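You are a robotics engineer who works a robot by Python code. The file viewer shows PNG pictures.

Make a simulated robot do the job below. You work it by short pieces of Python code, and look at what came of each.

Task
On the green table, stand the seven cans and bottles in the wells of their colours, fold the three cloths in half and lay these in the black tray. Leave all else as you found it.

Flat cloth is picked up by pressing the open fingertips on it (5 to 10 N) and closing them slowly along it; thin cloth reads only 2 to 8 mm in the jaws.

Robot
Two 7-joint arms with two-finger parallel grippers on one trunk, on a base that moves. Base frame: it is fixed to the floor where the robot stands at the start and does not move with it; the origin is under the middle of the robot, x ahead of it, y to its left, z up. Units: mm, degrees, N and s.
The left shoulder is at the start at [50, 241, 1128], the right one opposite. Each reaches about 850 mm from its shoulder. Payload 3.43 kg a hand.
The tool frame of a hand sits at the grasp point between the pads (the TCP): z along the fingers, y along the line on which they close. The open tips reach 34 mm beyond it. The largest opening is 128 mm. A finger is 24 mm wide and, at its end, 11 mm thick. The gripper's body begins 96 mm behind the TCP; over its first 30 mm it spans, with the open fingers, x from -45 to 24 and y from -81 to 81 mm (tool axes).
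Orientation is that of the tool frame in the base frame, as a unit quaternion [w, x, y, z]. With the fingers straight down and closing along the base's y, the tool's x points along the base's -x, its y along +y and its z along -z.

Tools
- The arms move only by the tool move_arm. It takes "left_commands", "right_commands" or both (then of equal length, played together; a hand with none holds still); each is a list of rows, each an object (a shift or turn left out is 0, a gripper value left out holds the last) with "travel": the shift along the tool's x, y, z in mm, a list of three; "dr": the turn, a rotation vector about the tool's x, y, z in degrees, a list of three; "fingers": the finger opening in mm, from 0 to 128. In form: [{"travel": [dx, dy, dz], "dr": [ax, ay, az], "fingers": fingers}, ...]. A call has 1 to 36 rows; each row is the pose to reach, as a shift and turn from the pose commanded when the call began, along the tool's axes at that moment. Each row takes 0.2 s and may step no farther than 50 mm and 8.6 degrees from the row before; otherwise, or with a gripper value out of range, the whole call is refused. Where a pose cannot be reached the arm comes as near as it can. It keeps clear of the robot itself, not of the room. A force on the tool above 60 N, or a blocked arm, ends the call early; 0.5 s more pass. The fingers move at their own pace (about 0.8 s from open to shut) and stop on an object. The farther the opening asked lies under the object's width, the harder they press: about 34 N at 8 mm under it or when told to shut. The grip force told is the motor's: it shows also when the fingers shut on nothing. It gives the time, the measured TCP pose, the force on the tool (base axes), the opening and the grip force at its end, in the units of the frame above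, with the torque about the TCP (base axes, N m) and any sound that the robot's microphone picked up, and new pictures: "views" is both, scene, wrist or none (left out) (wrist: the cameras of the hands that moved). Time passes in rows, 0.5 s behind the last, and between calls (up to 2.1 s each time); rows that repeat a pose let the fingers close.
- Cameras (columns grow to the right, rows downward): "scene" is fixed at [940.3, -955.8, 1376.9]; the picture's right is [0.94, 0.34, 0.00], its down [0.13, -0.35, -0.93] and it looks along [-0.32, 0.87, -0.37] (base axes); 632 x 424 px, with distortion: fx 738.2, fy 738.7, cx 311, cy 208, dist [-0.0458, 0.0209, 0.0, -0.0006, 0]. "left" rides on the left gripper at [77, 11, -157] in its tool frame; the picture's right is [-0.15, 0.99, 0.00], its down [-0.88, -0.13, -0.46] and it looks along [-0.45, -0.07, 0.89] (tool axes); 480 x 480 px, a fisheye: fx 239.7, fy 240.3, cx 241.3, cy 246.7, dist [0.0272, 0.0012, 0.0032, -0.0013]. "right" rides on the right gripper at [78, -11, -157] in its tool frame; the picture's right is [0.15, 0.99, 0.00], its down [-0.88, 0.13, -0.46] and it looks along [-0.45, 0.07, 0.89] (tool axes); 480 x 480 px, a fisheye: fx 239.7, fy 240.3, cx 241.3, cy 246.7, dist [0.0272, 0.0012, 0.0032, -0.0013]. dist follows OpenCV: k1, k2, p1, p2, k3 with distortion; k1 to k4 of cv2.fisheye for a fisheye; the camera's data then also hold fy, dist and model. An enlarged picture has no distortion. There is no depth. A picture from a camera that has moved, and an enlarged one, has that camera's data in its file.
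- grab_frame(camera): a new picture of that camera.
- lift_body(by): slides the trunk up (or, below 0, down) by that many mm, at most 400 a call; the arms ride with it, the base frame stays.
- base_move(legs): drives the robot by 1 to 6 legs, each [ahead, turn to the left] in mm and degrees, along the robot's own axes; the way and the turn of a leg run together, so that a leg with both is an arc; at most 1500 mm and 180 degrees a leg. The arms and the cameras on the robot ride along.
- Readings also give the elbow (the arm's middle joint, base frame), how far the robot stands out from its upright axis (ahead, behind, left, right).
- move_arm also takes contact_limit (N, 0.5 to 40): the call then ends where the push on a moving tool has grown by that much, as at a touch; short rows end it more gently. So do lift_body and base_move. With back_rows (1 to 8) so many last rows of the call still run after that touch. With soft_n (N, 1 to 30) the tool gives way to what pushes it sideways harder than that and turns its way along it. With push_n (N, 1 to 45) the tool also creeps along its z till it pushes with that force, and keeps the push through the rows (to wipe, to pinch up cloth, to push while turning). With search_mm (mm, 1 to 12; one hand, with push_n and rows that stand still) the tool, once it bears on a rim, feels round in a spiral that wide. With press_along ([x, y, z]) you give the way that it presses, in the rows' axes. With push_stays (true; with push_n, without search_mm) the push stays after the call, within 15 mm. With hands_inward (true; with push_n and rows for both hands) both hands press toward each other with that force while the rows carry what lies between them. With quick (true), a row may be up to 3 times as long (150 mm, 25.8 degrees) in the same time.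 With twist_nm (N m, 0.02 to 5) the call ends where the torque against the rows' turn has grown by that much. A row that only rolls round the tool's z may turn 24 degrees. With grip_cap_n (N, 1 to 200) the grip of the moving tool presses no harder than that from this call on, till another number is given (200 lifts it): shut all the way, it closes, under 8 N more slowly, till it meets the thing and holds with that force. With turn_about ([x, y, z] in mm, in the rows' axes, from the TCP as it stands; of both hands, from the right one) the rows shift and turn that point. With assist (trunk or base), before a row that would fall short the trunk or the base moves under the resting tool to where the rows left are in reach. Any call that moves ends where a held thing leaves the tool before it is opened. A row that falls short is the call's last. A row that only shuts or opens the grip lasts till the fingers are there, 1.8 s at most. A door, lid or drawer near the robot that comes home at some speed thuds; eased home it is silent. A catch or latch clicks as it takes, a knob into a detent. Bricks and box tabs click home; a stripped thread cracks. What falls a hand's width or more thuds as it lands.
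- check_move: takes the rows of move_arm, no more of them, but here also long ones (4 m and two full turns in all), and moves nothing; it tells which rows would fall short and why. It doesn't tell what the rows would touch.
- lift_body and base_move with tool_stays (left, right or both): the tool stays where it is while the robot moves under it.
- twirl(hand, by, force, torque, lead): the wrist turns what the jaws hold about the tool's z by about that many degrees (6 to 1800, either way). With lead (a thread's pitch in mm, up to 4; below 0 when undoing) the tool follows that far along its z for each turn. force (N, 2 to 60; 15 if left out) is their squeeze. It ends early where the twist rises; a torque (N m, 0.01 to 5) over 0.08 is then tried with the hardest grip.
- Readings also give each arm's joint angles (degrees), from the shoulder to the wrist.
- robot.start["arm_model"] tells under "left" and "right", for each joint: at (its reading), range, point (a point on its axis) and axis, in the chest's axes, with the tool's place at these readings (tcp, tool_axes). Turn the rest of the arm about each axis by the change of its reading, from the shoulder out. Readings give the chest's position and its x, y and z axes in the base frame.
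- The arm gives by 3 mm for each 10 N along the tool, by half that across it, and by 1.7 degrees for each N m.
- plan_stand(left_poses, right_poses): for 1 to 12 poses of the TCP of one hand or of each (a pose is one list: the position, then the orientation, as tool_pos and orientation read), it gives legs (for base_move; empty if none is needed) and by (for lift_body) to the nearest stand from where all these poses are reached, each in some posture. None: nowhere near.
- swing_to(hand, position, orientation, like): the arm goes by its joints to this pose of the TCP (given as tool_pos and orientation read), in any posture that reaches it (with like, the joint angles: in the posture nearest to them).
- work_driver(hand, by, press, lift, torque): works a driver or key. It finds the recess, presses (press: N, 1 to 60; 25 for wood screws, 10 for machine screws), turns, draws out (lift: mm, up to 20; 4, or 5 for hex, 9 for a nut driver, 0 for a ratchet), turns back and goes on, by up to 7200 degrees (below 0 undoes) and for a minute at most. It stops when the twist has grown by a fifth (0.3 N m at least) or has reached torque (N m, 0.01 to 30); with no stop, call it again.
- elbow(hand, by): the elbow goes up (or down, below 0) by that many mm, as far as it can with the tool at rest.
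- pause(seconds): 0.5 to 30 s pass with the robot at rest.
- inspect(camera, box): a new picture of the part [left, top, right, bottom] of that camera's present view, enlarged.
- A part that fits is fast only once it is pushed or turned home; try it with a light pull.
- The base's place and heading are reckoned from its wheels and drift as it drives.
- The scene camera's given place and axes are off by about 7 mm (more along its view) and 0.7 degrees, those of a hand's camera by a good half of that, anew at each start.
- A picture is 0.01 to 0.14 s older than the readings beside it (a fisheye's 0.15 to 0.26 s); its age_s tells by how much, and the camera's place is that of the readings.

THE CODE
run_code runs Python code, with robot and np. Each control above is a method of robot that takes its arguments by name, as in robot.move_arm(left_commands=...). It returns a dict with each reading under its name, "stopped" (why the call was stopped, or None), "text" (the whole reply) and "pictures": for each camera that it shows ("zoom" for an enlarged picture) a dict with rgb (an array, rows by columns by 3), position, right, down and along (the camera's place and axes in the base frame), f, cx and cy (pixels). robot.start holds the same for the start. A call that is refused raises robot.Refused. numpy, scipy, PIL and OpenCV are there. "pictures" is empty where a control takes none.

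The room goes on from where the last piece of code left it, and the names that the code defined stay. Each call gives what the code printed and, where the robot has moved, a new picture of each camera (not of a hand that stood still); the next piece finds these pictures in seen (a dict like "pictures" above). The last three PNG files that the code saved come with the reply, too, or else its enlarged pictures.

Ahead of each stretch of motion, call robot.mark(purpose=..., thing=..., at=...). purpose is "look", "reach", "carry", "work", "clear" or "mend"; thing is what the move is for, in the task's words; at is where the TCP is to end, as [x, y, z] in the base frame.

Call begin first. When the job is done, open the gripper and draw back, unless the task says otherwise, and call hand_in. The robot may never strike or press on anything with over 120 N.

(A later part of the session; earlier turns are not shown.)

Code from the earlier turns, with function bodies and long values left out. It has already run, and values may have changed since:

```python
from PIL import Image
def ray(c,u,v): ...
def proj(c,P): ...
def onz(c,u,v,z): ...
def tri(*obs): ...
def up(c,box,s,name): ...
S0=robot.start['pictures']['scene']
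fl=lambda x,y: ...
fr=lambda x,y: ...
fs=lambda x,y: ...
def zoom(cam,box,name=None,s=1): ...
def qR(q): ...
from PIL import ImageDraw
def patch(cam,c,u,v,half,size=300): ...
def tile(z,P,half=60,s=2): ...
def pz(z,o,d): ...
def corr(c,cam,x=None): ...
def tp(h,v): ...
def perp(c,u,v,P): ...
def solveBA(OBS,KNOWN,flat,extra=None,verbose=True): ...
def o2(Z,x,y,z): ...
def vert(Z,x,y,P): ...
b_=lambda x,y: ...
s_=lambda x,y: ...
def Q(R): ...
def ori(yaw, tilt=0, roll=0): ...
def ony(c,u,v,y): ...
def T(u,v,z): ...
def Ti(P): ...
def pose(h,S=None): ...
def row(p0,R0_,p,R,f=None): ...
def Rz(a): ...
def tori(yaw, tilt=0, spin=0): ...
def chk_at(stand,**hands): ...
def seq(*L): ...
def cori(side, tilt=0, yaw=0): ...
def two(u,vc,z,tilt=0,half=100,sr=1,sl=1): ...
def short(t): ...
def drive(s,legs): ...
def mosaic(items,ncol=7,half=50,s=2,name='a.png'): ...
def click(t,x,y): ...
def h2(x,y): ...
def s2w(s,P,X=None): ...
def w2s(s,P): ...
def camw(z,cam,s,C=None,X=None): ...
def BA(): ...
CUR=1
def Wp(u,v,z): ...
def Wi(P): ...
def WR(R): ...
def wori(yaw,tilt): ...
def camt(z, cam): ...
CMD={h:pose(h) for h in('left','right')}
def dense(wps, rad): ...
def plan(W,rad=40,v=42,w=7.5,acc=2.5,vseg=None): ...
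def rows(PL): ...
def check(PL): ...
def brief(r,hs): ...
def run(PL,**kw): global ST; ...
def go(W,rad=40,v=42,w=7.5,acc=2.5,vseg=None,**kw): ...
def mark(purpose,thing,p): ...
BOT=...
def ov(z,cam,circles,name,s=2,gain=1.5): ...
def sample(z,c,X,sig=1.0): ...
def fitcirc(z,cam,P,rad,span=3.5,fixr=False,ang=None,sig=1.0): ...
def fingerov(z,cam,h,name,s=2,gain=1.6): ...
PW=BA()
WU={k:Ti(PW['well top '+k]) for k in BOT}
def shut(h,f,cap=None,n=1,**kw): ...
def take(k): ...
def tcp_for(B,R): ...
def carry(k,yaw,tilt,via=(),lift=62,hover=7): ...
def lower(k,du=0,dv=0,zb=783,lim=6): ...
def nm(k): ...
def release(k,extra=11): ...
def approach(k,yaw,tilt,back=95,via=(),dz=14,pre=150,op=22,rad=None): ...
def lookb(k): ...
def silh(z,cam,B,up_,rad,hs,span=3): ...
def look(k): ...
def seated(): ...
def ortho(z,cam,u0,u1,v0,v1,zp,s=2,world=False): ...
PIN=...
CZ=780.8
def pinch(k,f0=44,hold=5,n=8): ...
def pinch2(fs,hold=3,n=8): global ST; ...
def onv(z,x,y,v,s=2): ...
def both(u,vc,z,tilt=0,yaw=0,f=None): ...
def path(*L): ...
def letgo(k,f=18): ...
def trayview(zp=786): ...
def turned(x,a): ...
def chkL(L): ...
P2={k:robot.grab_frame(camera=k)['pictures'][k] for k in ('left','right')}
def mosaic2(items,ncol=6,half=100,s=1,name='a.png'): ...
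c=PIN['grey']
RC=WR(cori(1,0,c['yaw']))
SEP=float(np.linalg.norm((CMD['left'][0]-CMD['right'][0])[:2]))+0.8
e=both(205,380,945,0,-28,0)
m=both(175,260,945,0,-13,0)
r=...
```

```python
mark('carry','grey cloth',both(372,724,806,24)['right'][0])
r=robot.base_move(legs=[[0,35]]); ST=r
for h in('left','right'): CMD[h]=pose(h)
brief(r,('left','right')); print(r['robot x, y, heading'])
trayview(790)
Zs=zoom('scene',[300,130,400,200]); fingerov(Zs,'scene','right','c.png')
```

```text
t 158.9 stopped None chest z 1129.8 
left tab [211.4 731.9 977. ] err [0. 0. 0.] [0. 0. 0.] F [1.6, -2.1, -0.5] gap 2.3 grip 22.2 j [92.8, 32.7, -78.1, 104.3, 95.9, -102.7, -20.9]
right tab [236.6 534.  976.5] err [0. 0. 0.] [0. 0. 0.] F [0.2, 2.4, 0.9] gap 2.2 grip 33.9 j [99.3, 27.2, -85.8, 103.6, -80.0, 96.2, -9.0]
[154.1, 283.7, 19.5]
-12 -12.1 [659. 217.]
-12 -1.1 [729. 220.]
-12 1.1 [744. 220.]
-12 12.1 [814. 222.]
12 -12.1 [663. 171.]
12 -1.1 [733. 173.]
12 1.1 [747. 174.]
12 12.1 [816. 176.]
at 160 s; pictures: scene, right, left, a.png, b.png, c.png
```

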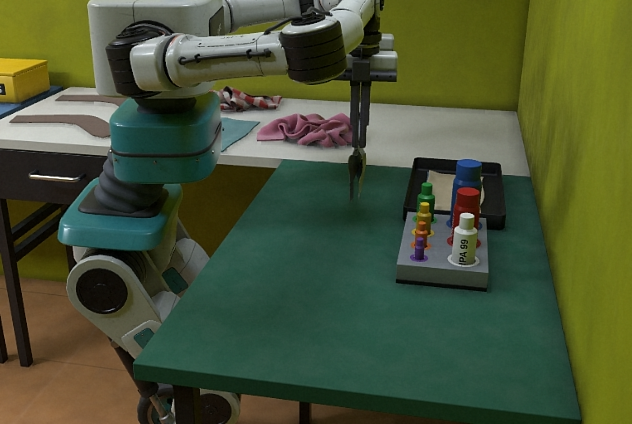

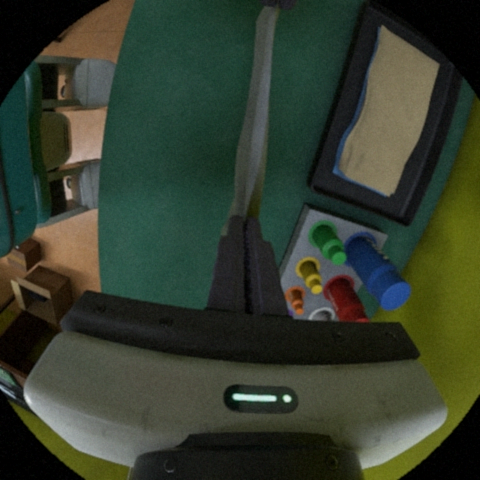

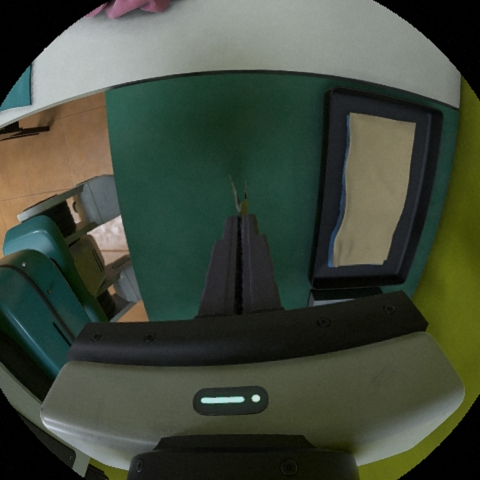

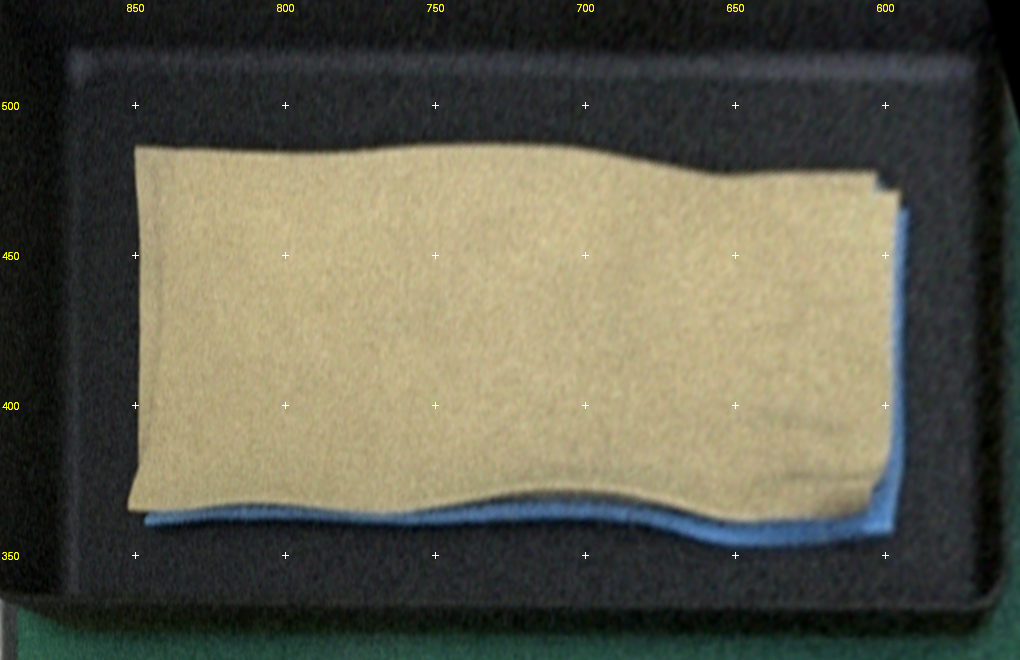

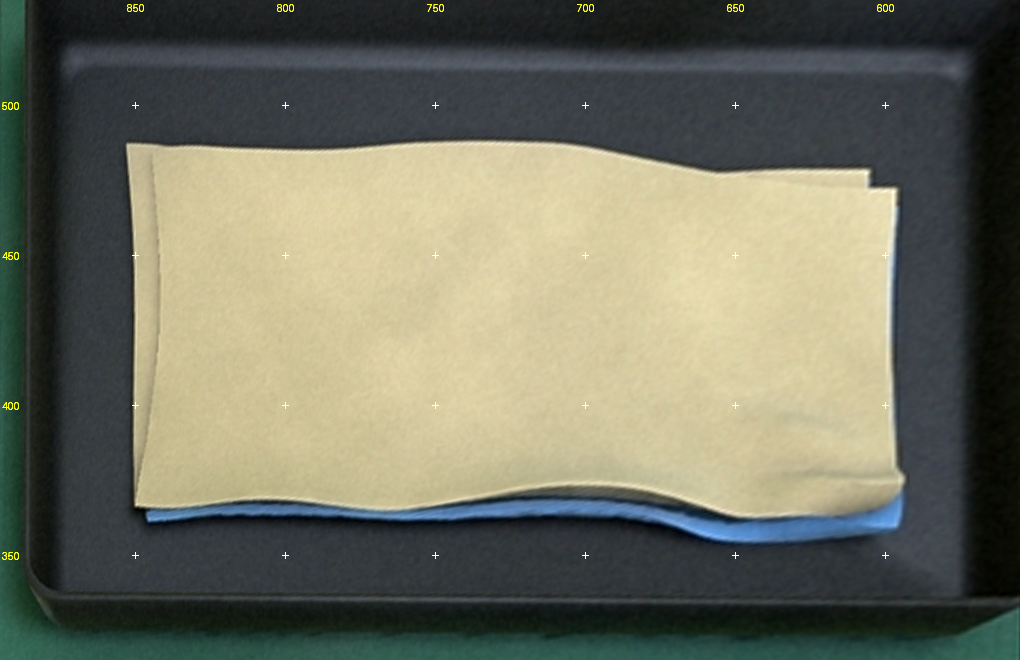

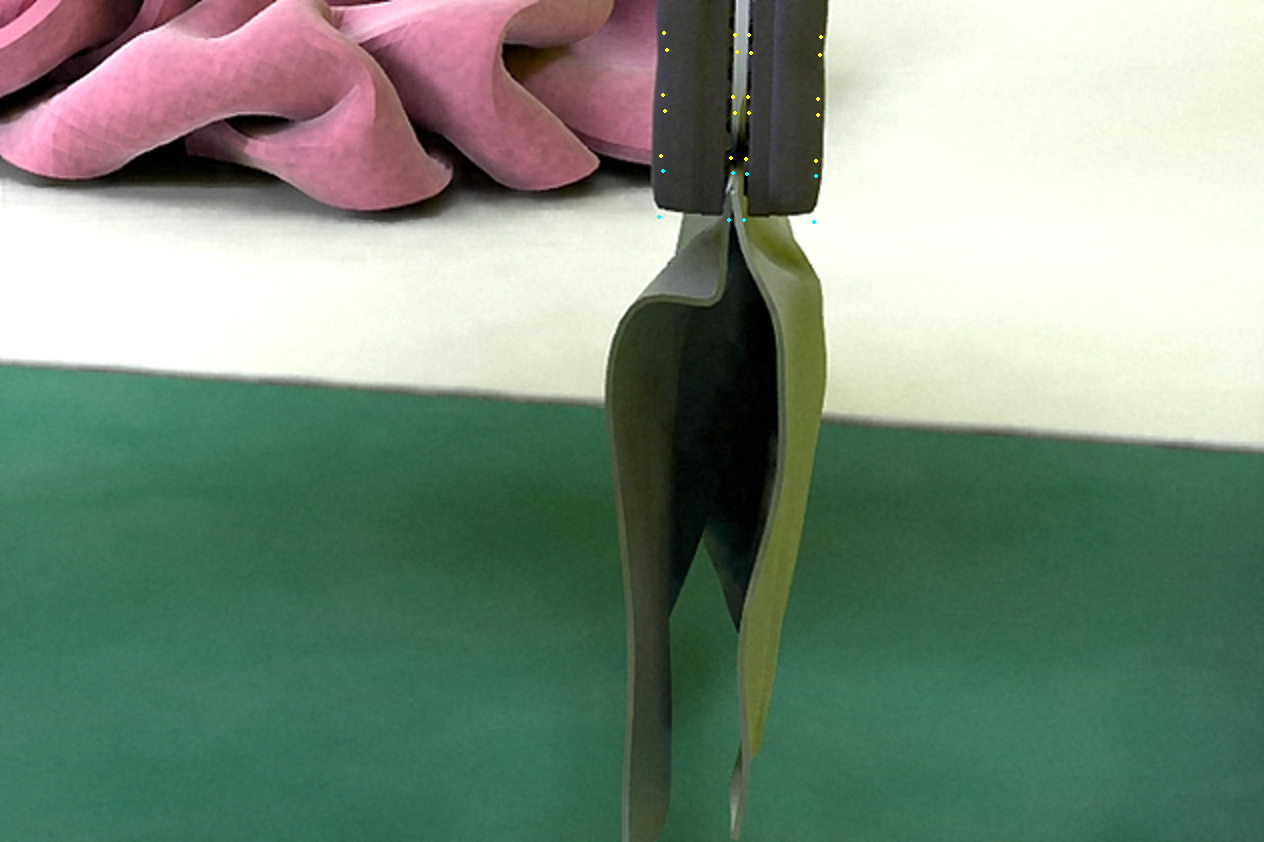

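```python
r=go(path(both(295,722,955,12),both(440,724,955,28),both(500,724,921,32)),rad=[60,50],vseg=[32,32,20],acc=3)
Zk=zoom('scene',[375,110,540,220],'a.png',2)
```

```text
t 163.0 stopped None chest z 1129.8 
left tab [482.2 823.9 950. ] err [0.2 0.2 0.2] [0.02 0.21 0.24] F [-0.9, -3.3, 0.1] gap 2.3 grip 21.5 j [86.4, 24.3, -78.7, 63.2, 67.1, -69.1, -60.6]
right tab [481.4 625.1 949.2] err [-0.7  0.7 -0.6] [-0.12  0.09  0.03] F [-1.4, -1.7, 0.9] gap 2.2 grip 34.2 j [96.5, 4.1, -97.9, 59.0, -110.6, 74.3, -20.2]
  > left joints allow a turn about the tool's z of: [110.0, -270.0]
  > right joints allow a turn about the tool's z of: [200.0, -150.0]
at 163 s; pictures: scene, right, left, a.png
```

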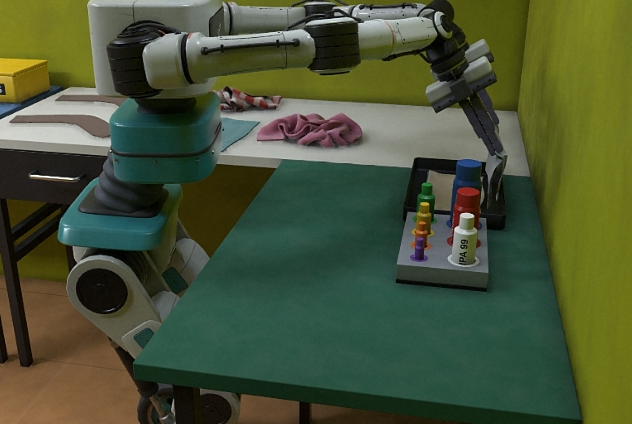

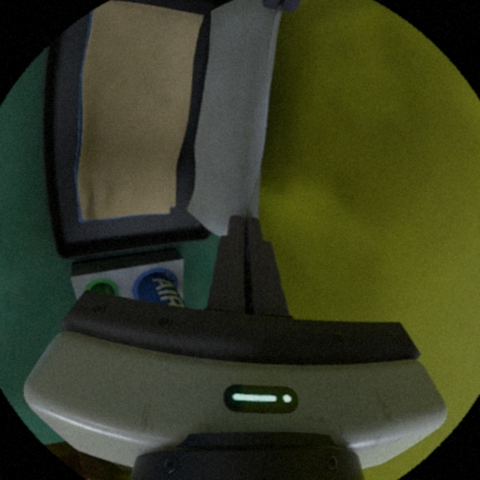

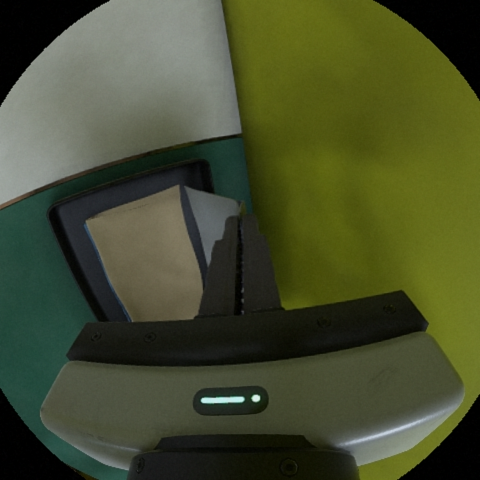

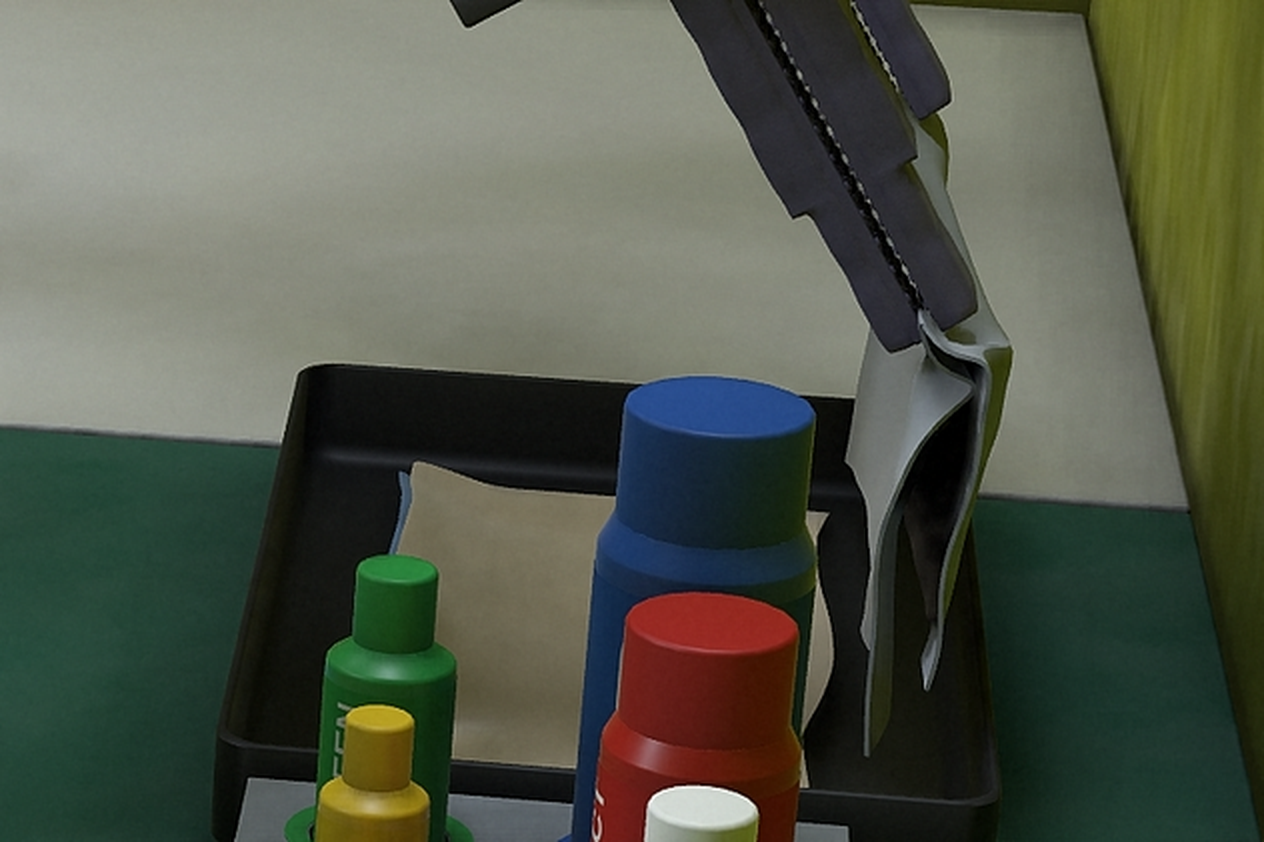

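```python
r=go(path(both(496,724,901,32),both(465,724,888,31),both(399,724,826,27),both(374,724,806,25)),rad=15,vseg=[12,16,18,14],acc=2)
zoom('scene',[375,130,540,240],'a.png',2); zoom('right',[190,20,400,280],'b.png',2); zoom('left',[190,140,380,320],'c.png',2);
```

```text
t 167.3 stopped None chest z 1129.3 
left tab [359.7 823.9 836.8] err [-0.   0.2  0. ] [ 0.11 -0.16 -0.05] F [1.2, -0.7, 0.1] gap 2.3 grip 21.8 j [75.9, 40.2, -84.3, 92.6, 61.8, -68.8, -44.7]
right tab [359.1 624.9 837.1] err [-0.6  0.6  0.3] [-0.15 -0.11  0.04] F [0.3, -0.1, 0.8] gap 2.2 grip 34.1 j [88.8, 9.1, -102.6, 83.8, -115.6, 76.5, 1.4]
  > left joints allow a turn about the tool's z of: [130.0, -280.0]
  > right joints allow a turn about the tool's z of: [200.0, -180.0]
at 167 s; pictures: scene, right, left, a.png, b.png, c.png
```

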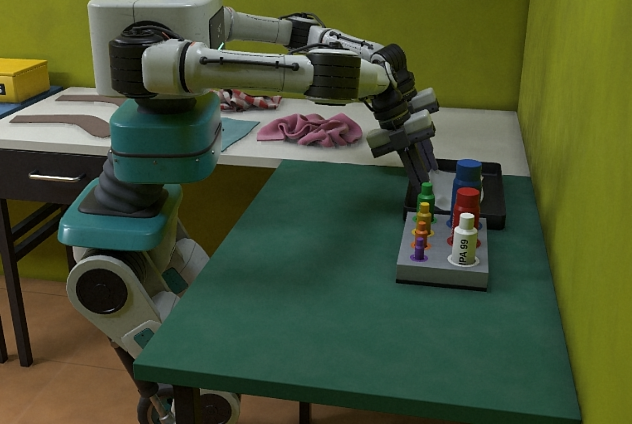

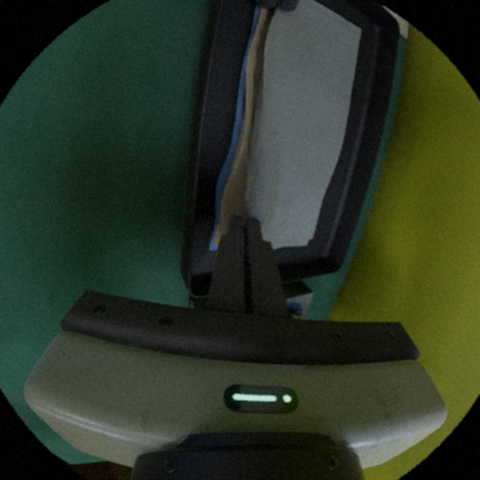

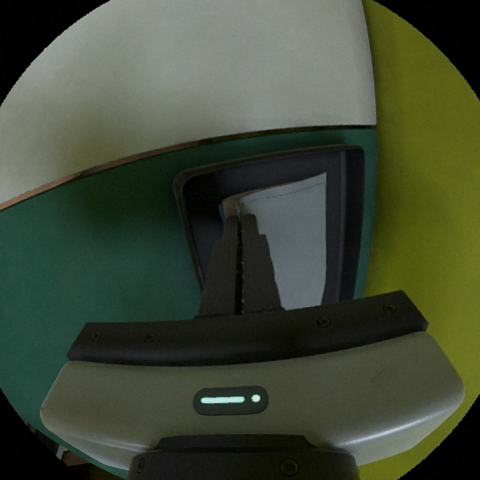

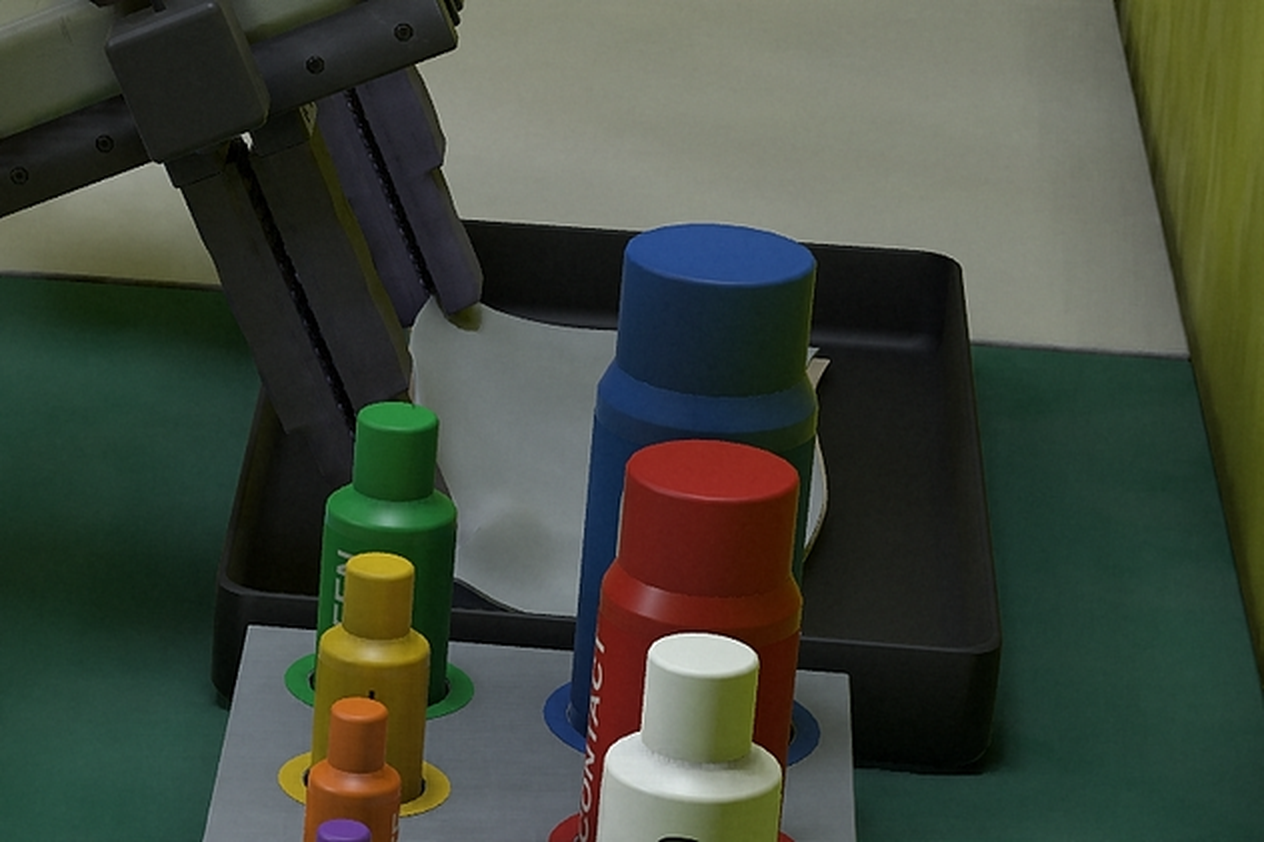

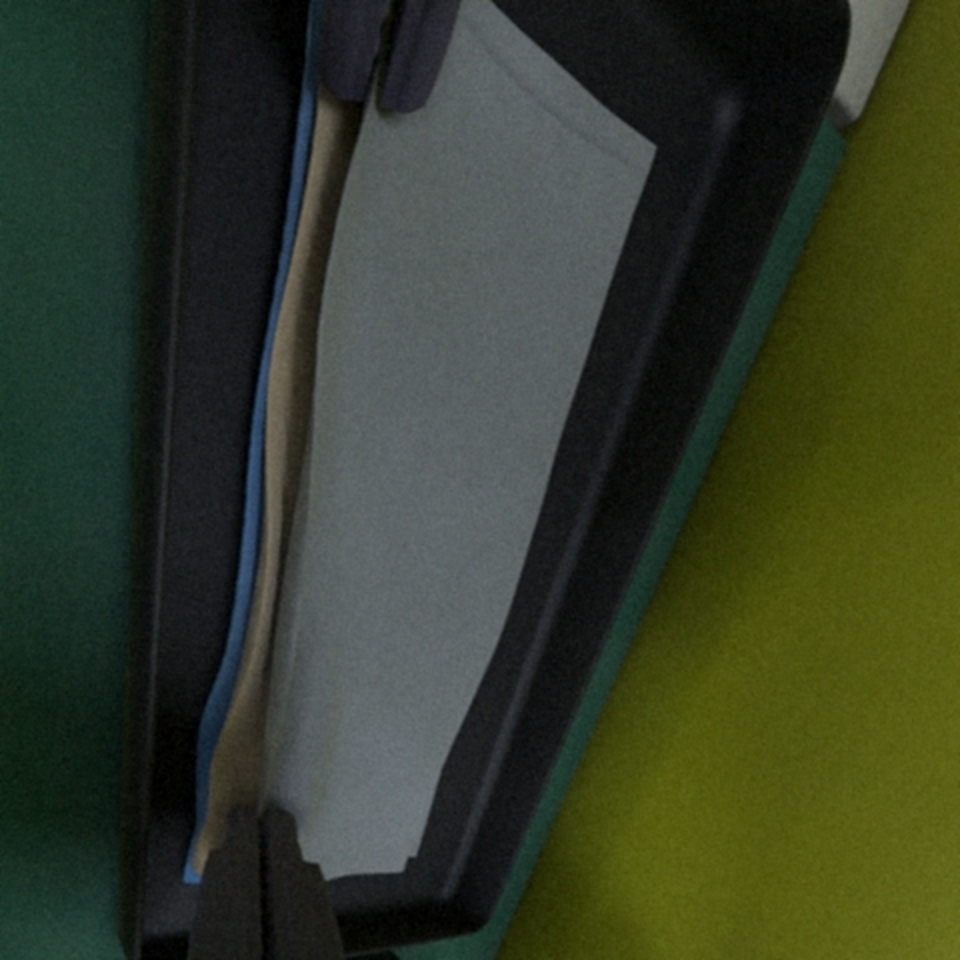

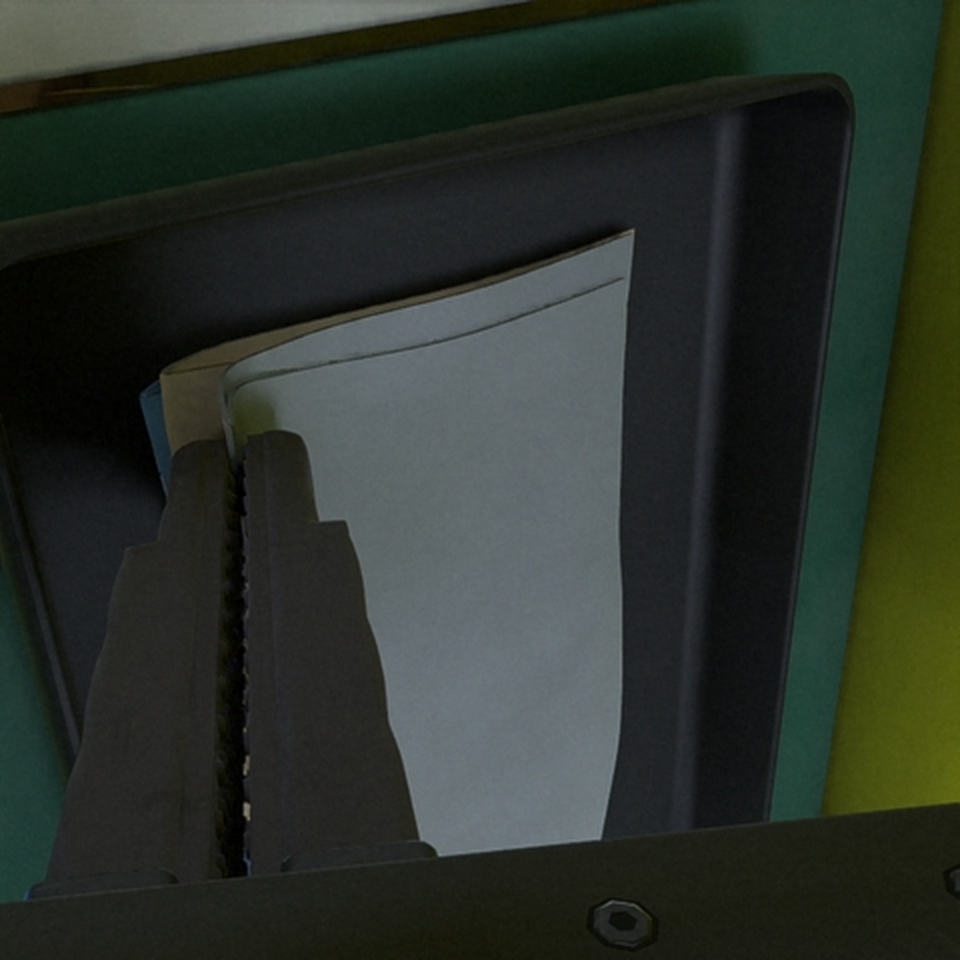

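```python
r=letgo('grey')
e=both(215,690,930,5,0,100); mark('clear','grey cloth',e['right'][0])
r=go(path(both(361,724,811,25,0,18),both(345,724,865,22,0,20),e),rad=[6,25],vseg=[10,20,40])
trayview(795)
zoom('scene',[385,145,525,295],'c.png',2);
```

```text
t 168.2 stopped None chest z 1129.3 
left tab [359.5 824.2 836.8] err [-0.2  0.4  0. ] [ 0.11 -0.16 -0.05] F [1.1, 0.0, 0.2] gap 18.5 grip 0.1 j [75.9, 40.2, -84.3, 92.6, 61.8, -68.8, -44.7]
right tab [359.1 624.8 837.2] err [-0.6  0.5  0.4] [-0.15 -0.11  0.04] F [0.3, -0.6, 0.7] gap 18.2 grip 0.2 j [88.8, 9.1, -102.7, 83.8, -115.6, 76.5, 1.4]
  > left joints allow a turn about the tool's z of: [130.0, -280.0]
  > right joints allow a turn about the tool's z of: [200.0, -180.0]
t 170.8 stopped None chest z 1129.6 
left tab [211.7 790.5 964.1] err [-0.5  0.7  0.3] [-0.12  0.    0.03] F [0.7, -1.7, -1.2] gap 100.2 grip 0.1 j [89.8, 44.2, -76.6, 110.9, 90.4, -99.6, -34.1]
right tab [212.2 590.2 963.9] err [ 0.2 -0.1  0.1] [-0.21  0.09 -0.22] F [0.6, -1.2, 0.1] gap 99.7 grip 0.0 j [99.3, 17.3, -87.2, 104.1, -85.1, 93.9, 7.2]
  > left joints allow a turn about the tool's z of: [130.0, -200.0]
  > right joints allow a turn about the tool's z of: [160.0, -180.0]
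at 171 s; pictures: scene, right, left, a.png, b.png, c.png
```

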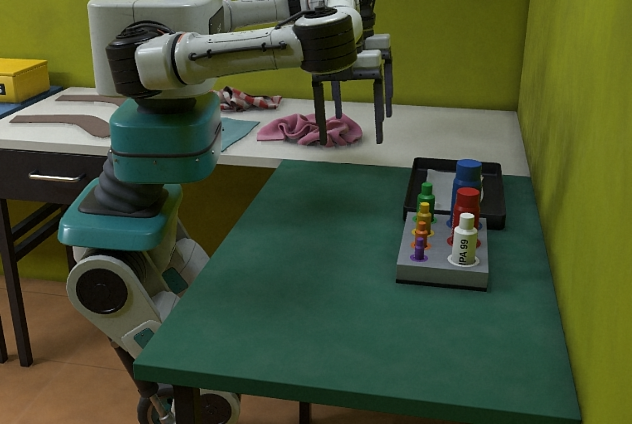

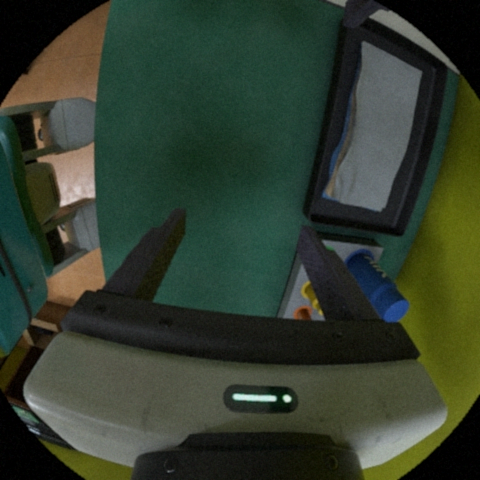

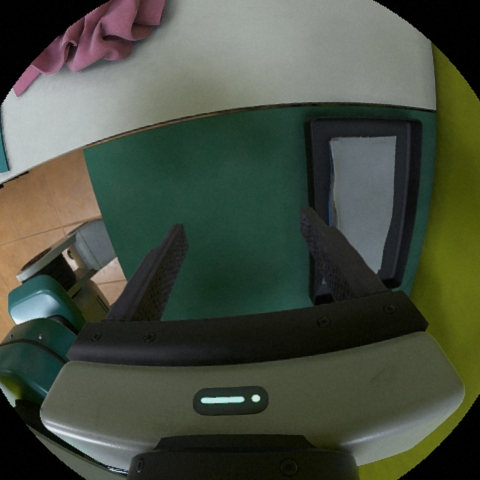

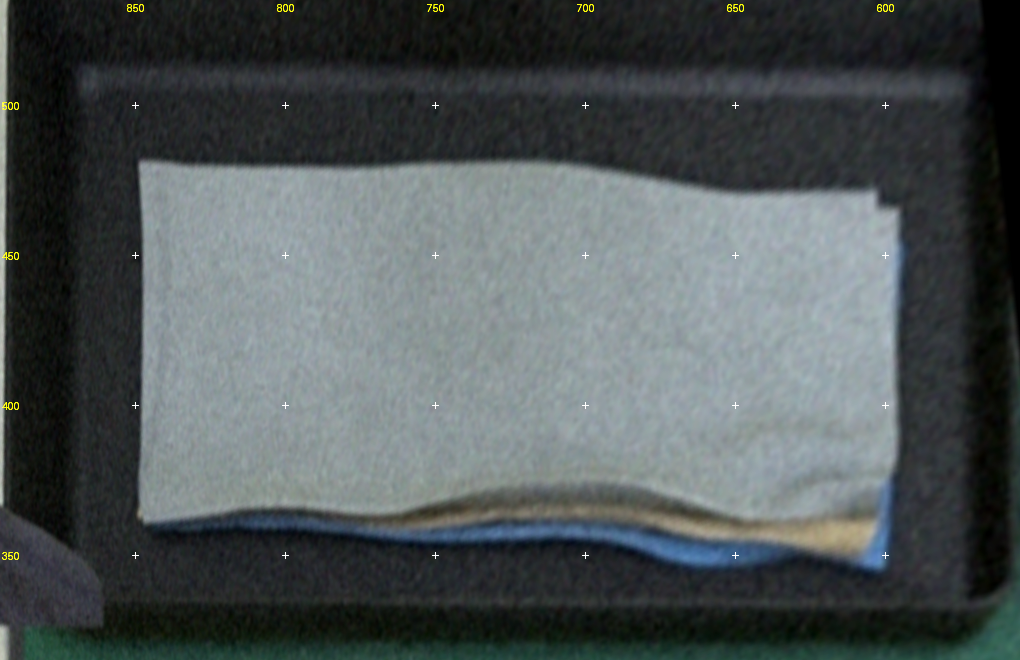

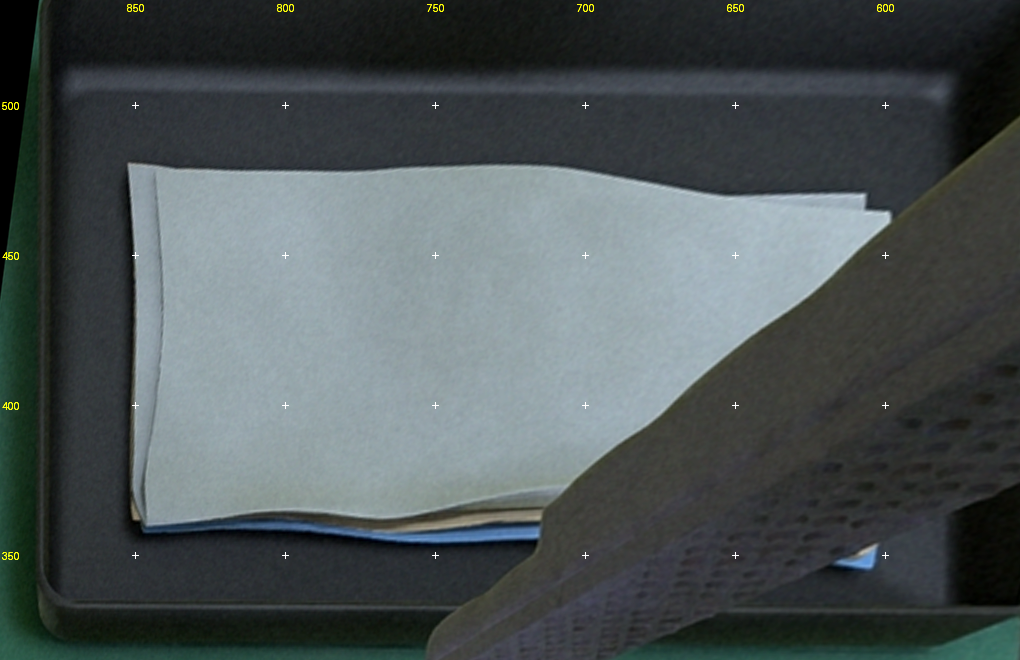

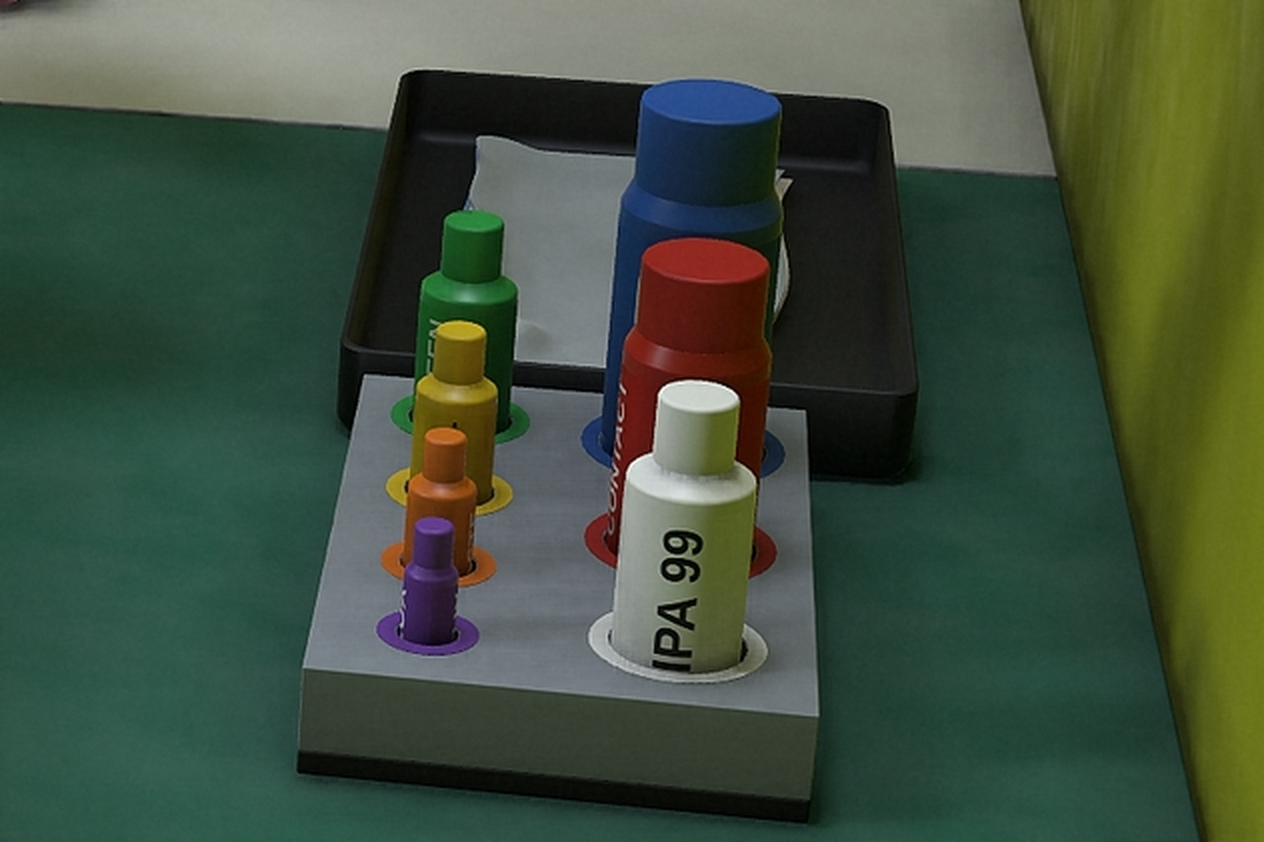

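```python
zoom('right',[305,40,425,225],'a.png',2)
Sn=robot.grab_frame(camera='scene')['pictures']['scene']
Image.fromarray(np.vstack([S0['rgb'],Sn['rgb']])).save('b.png')
Zk=zoom('scene',[385,145,525,295]); print('fold height',onv(Zk,480,137,846),'flat part',onv(Zk,600,153,848))
for k,xy in dict(blue=(711,102),red=(706,261),white=(698,396),green=(473,222),yellow=(461,331),orange=(446,437),purple=(435,526)).items():
    P=onv(Zk,*xy,WU[k][1]); print(k,'top rose by',round(P[2]-BOT[k]['top'],1),'off centre',round(P[0]-WU[k][0],1))
```

```text
fold height [360.7 846.  797.8] flat part [410.1 848.  793.8]
blue top rose by 7.4 off centre -1.4
red top rose by 7.7 off centre -0.4
white top rose by 8.4 off centre -1.2
green top rose by 7.1 off centre -0.4
yellow top rose by 7.4 off centre -0.1
orange top rose by 7.5 off centre -0.3
purple top rose by 7.8 off centre -0.1
at 171 s; pictures: a.png, b.png
```

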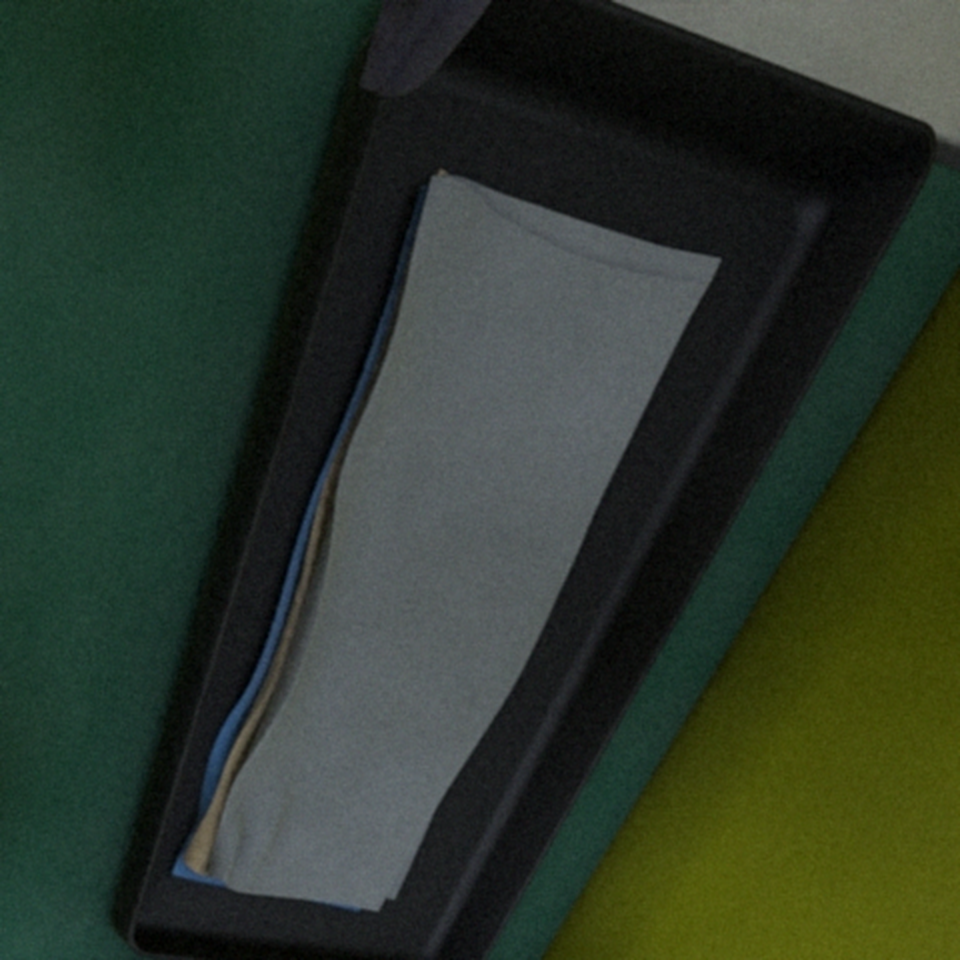

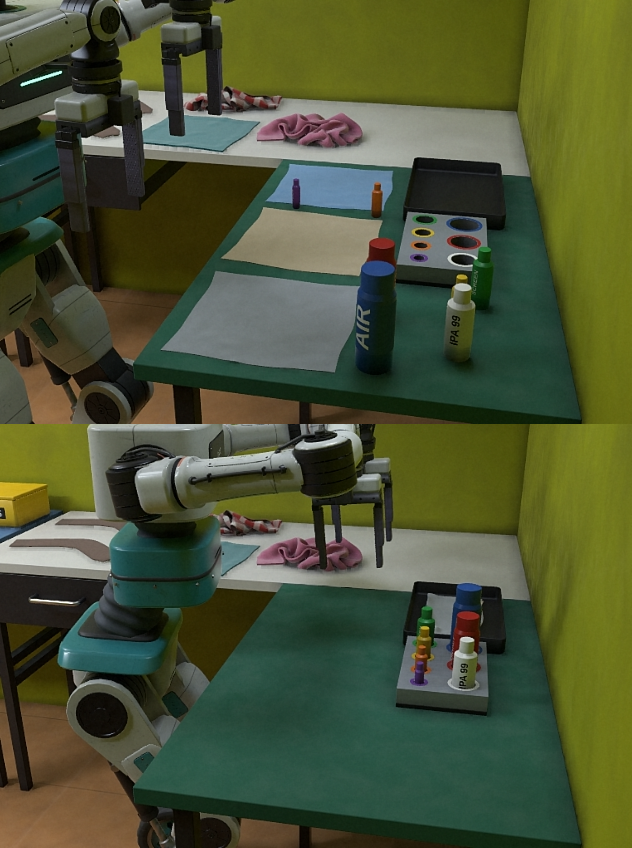

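Request:
hand_in()

```text
Handed in.
```

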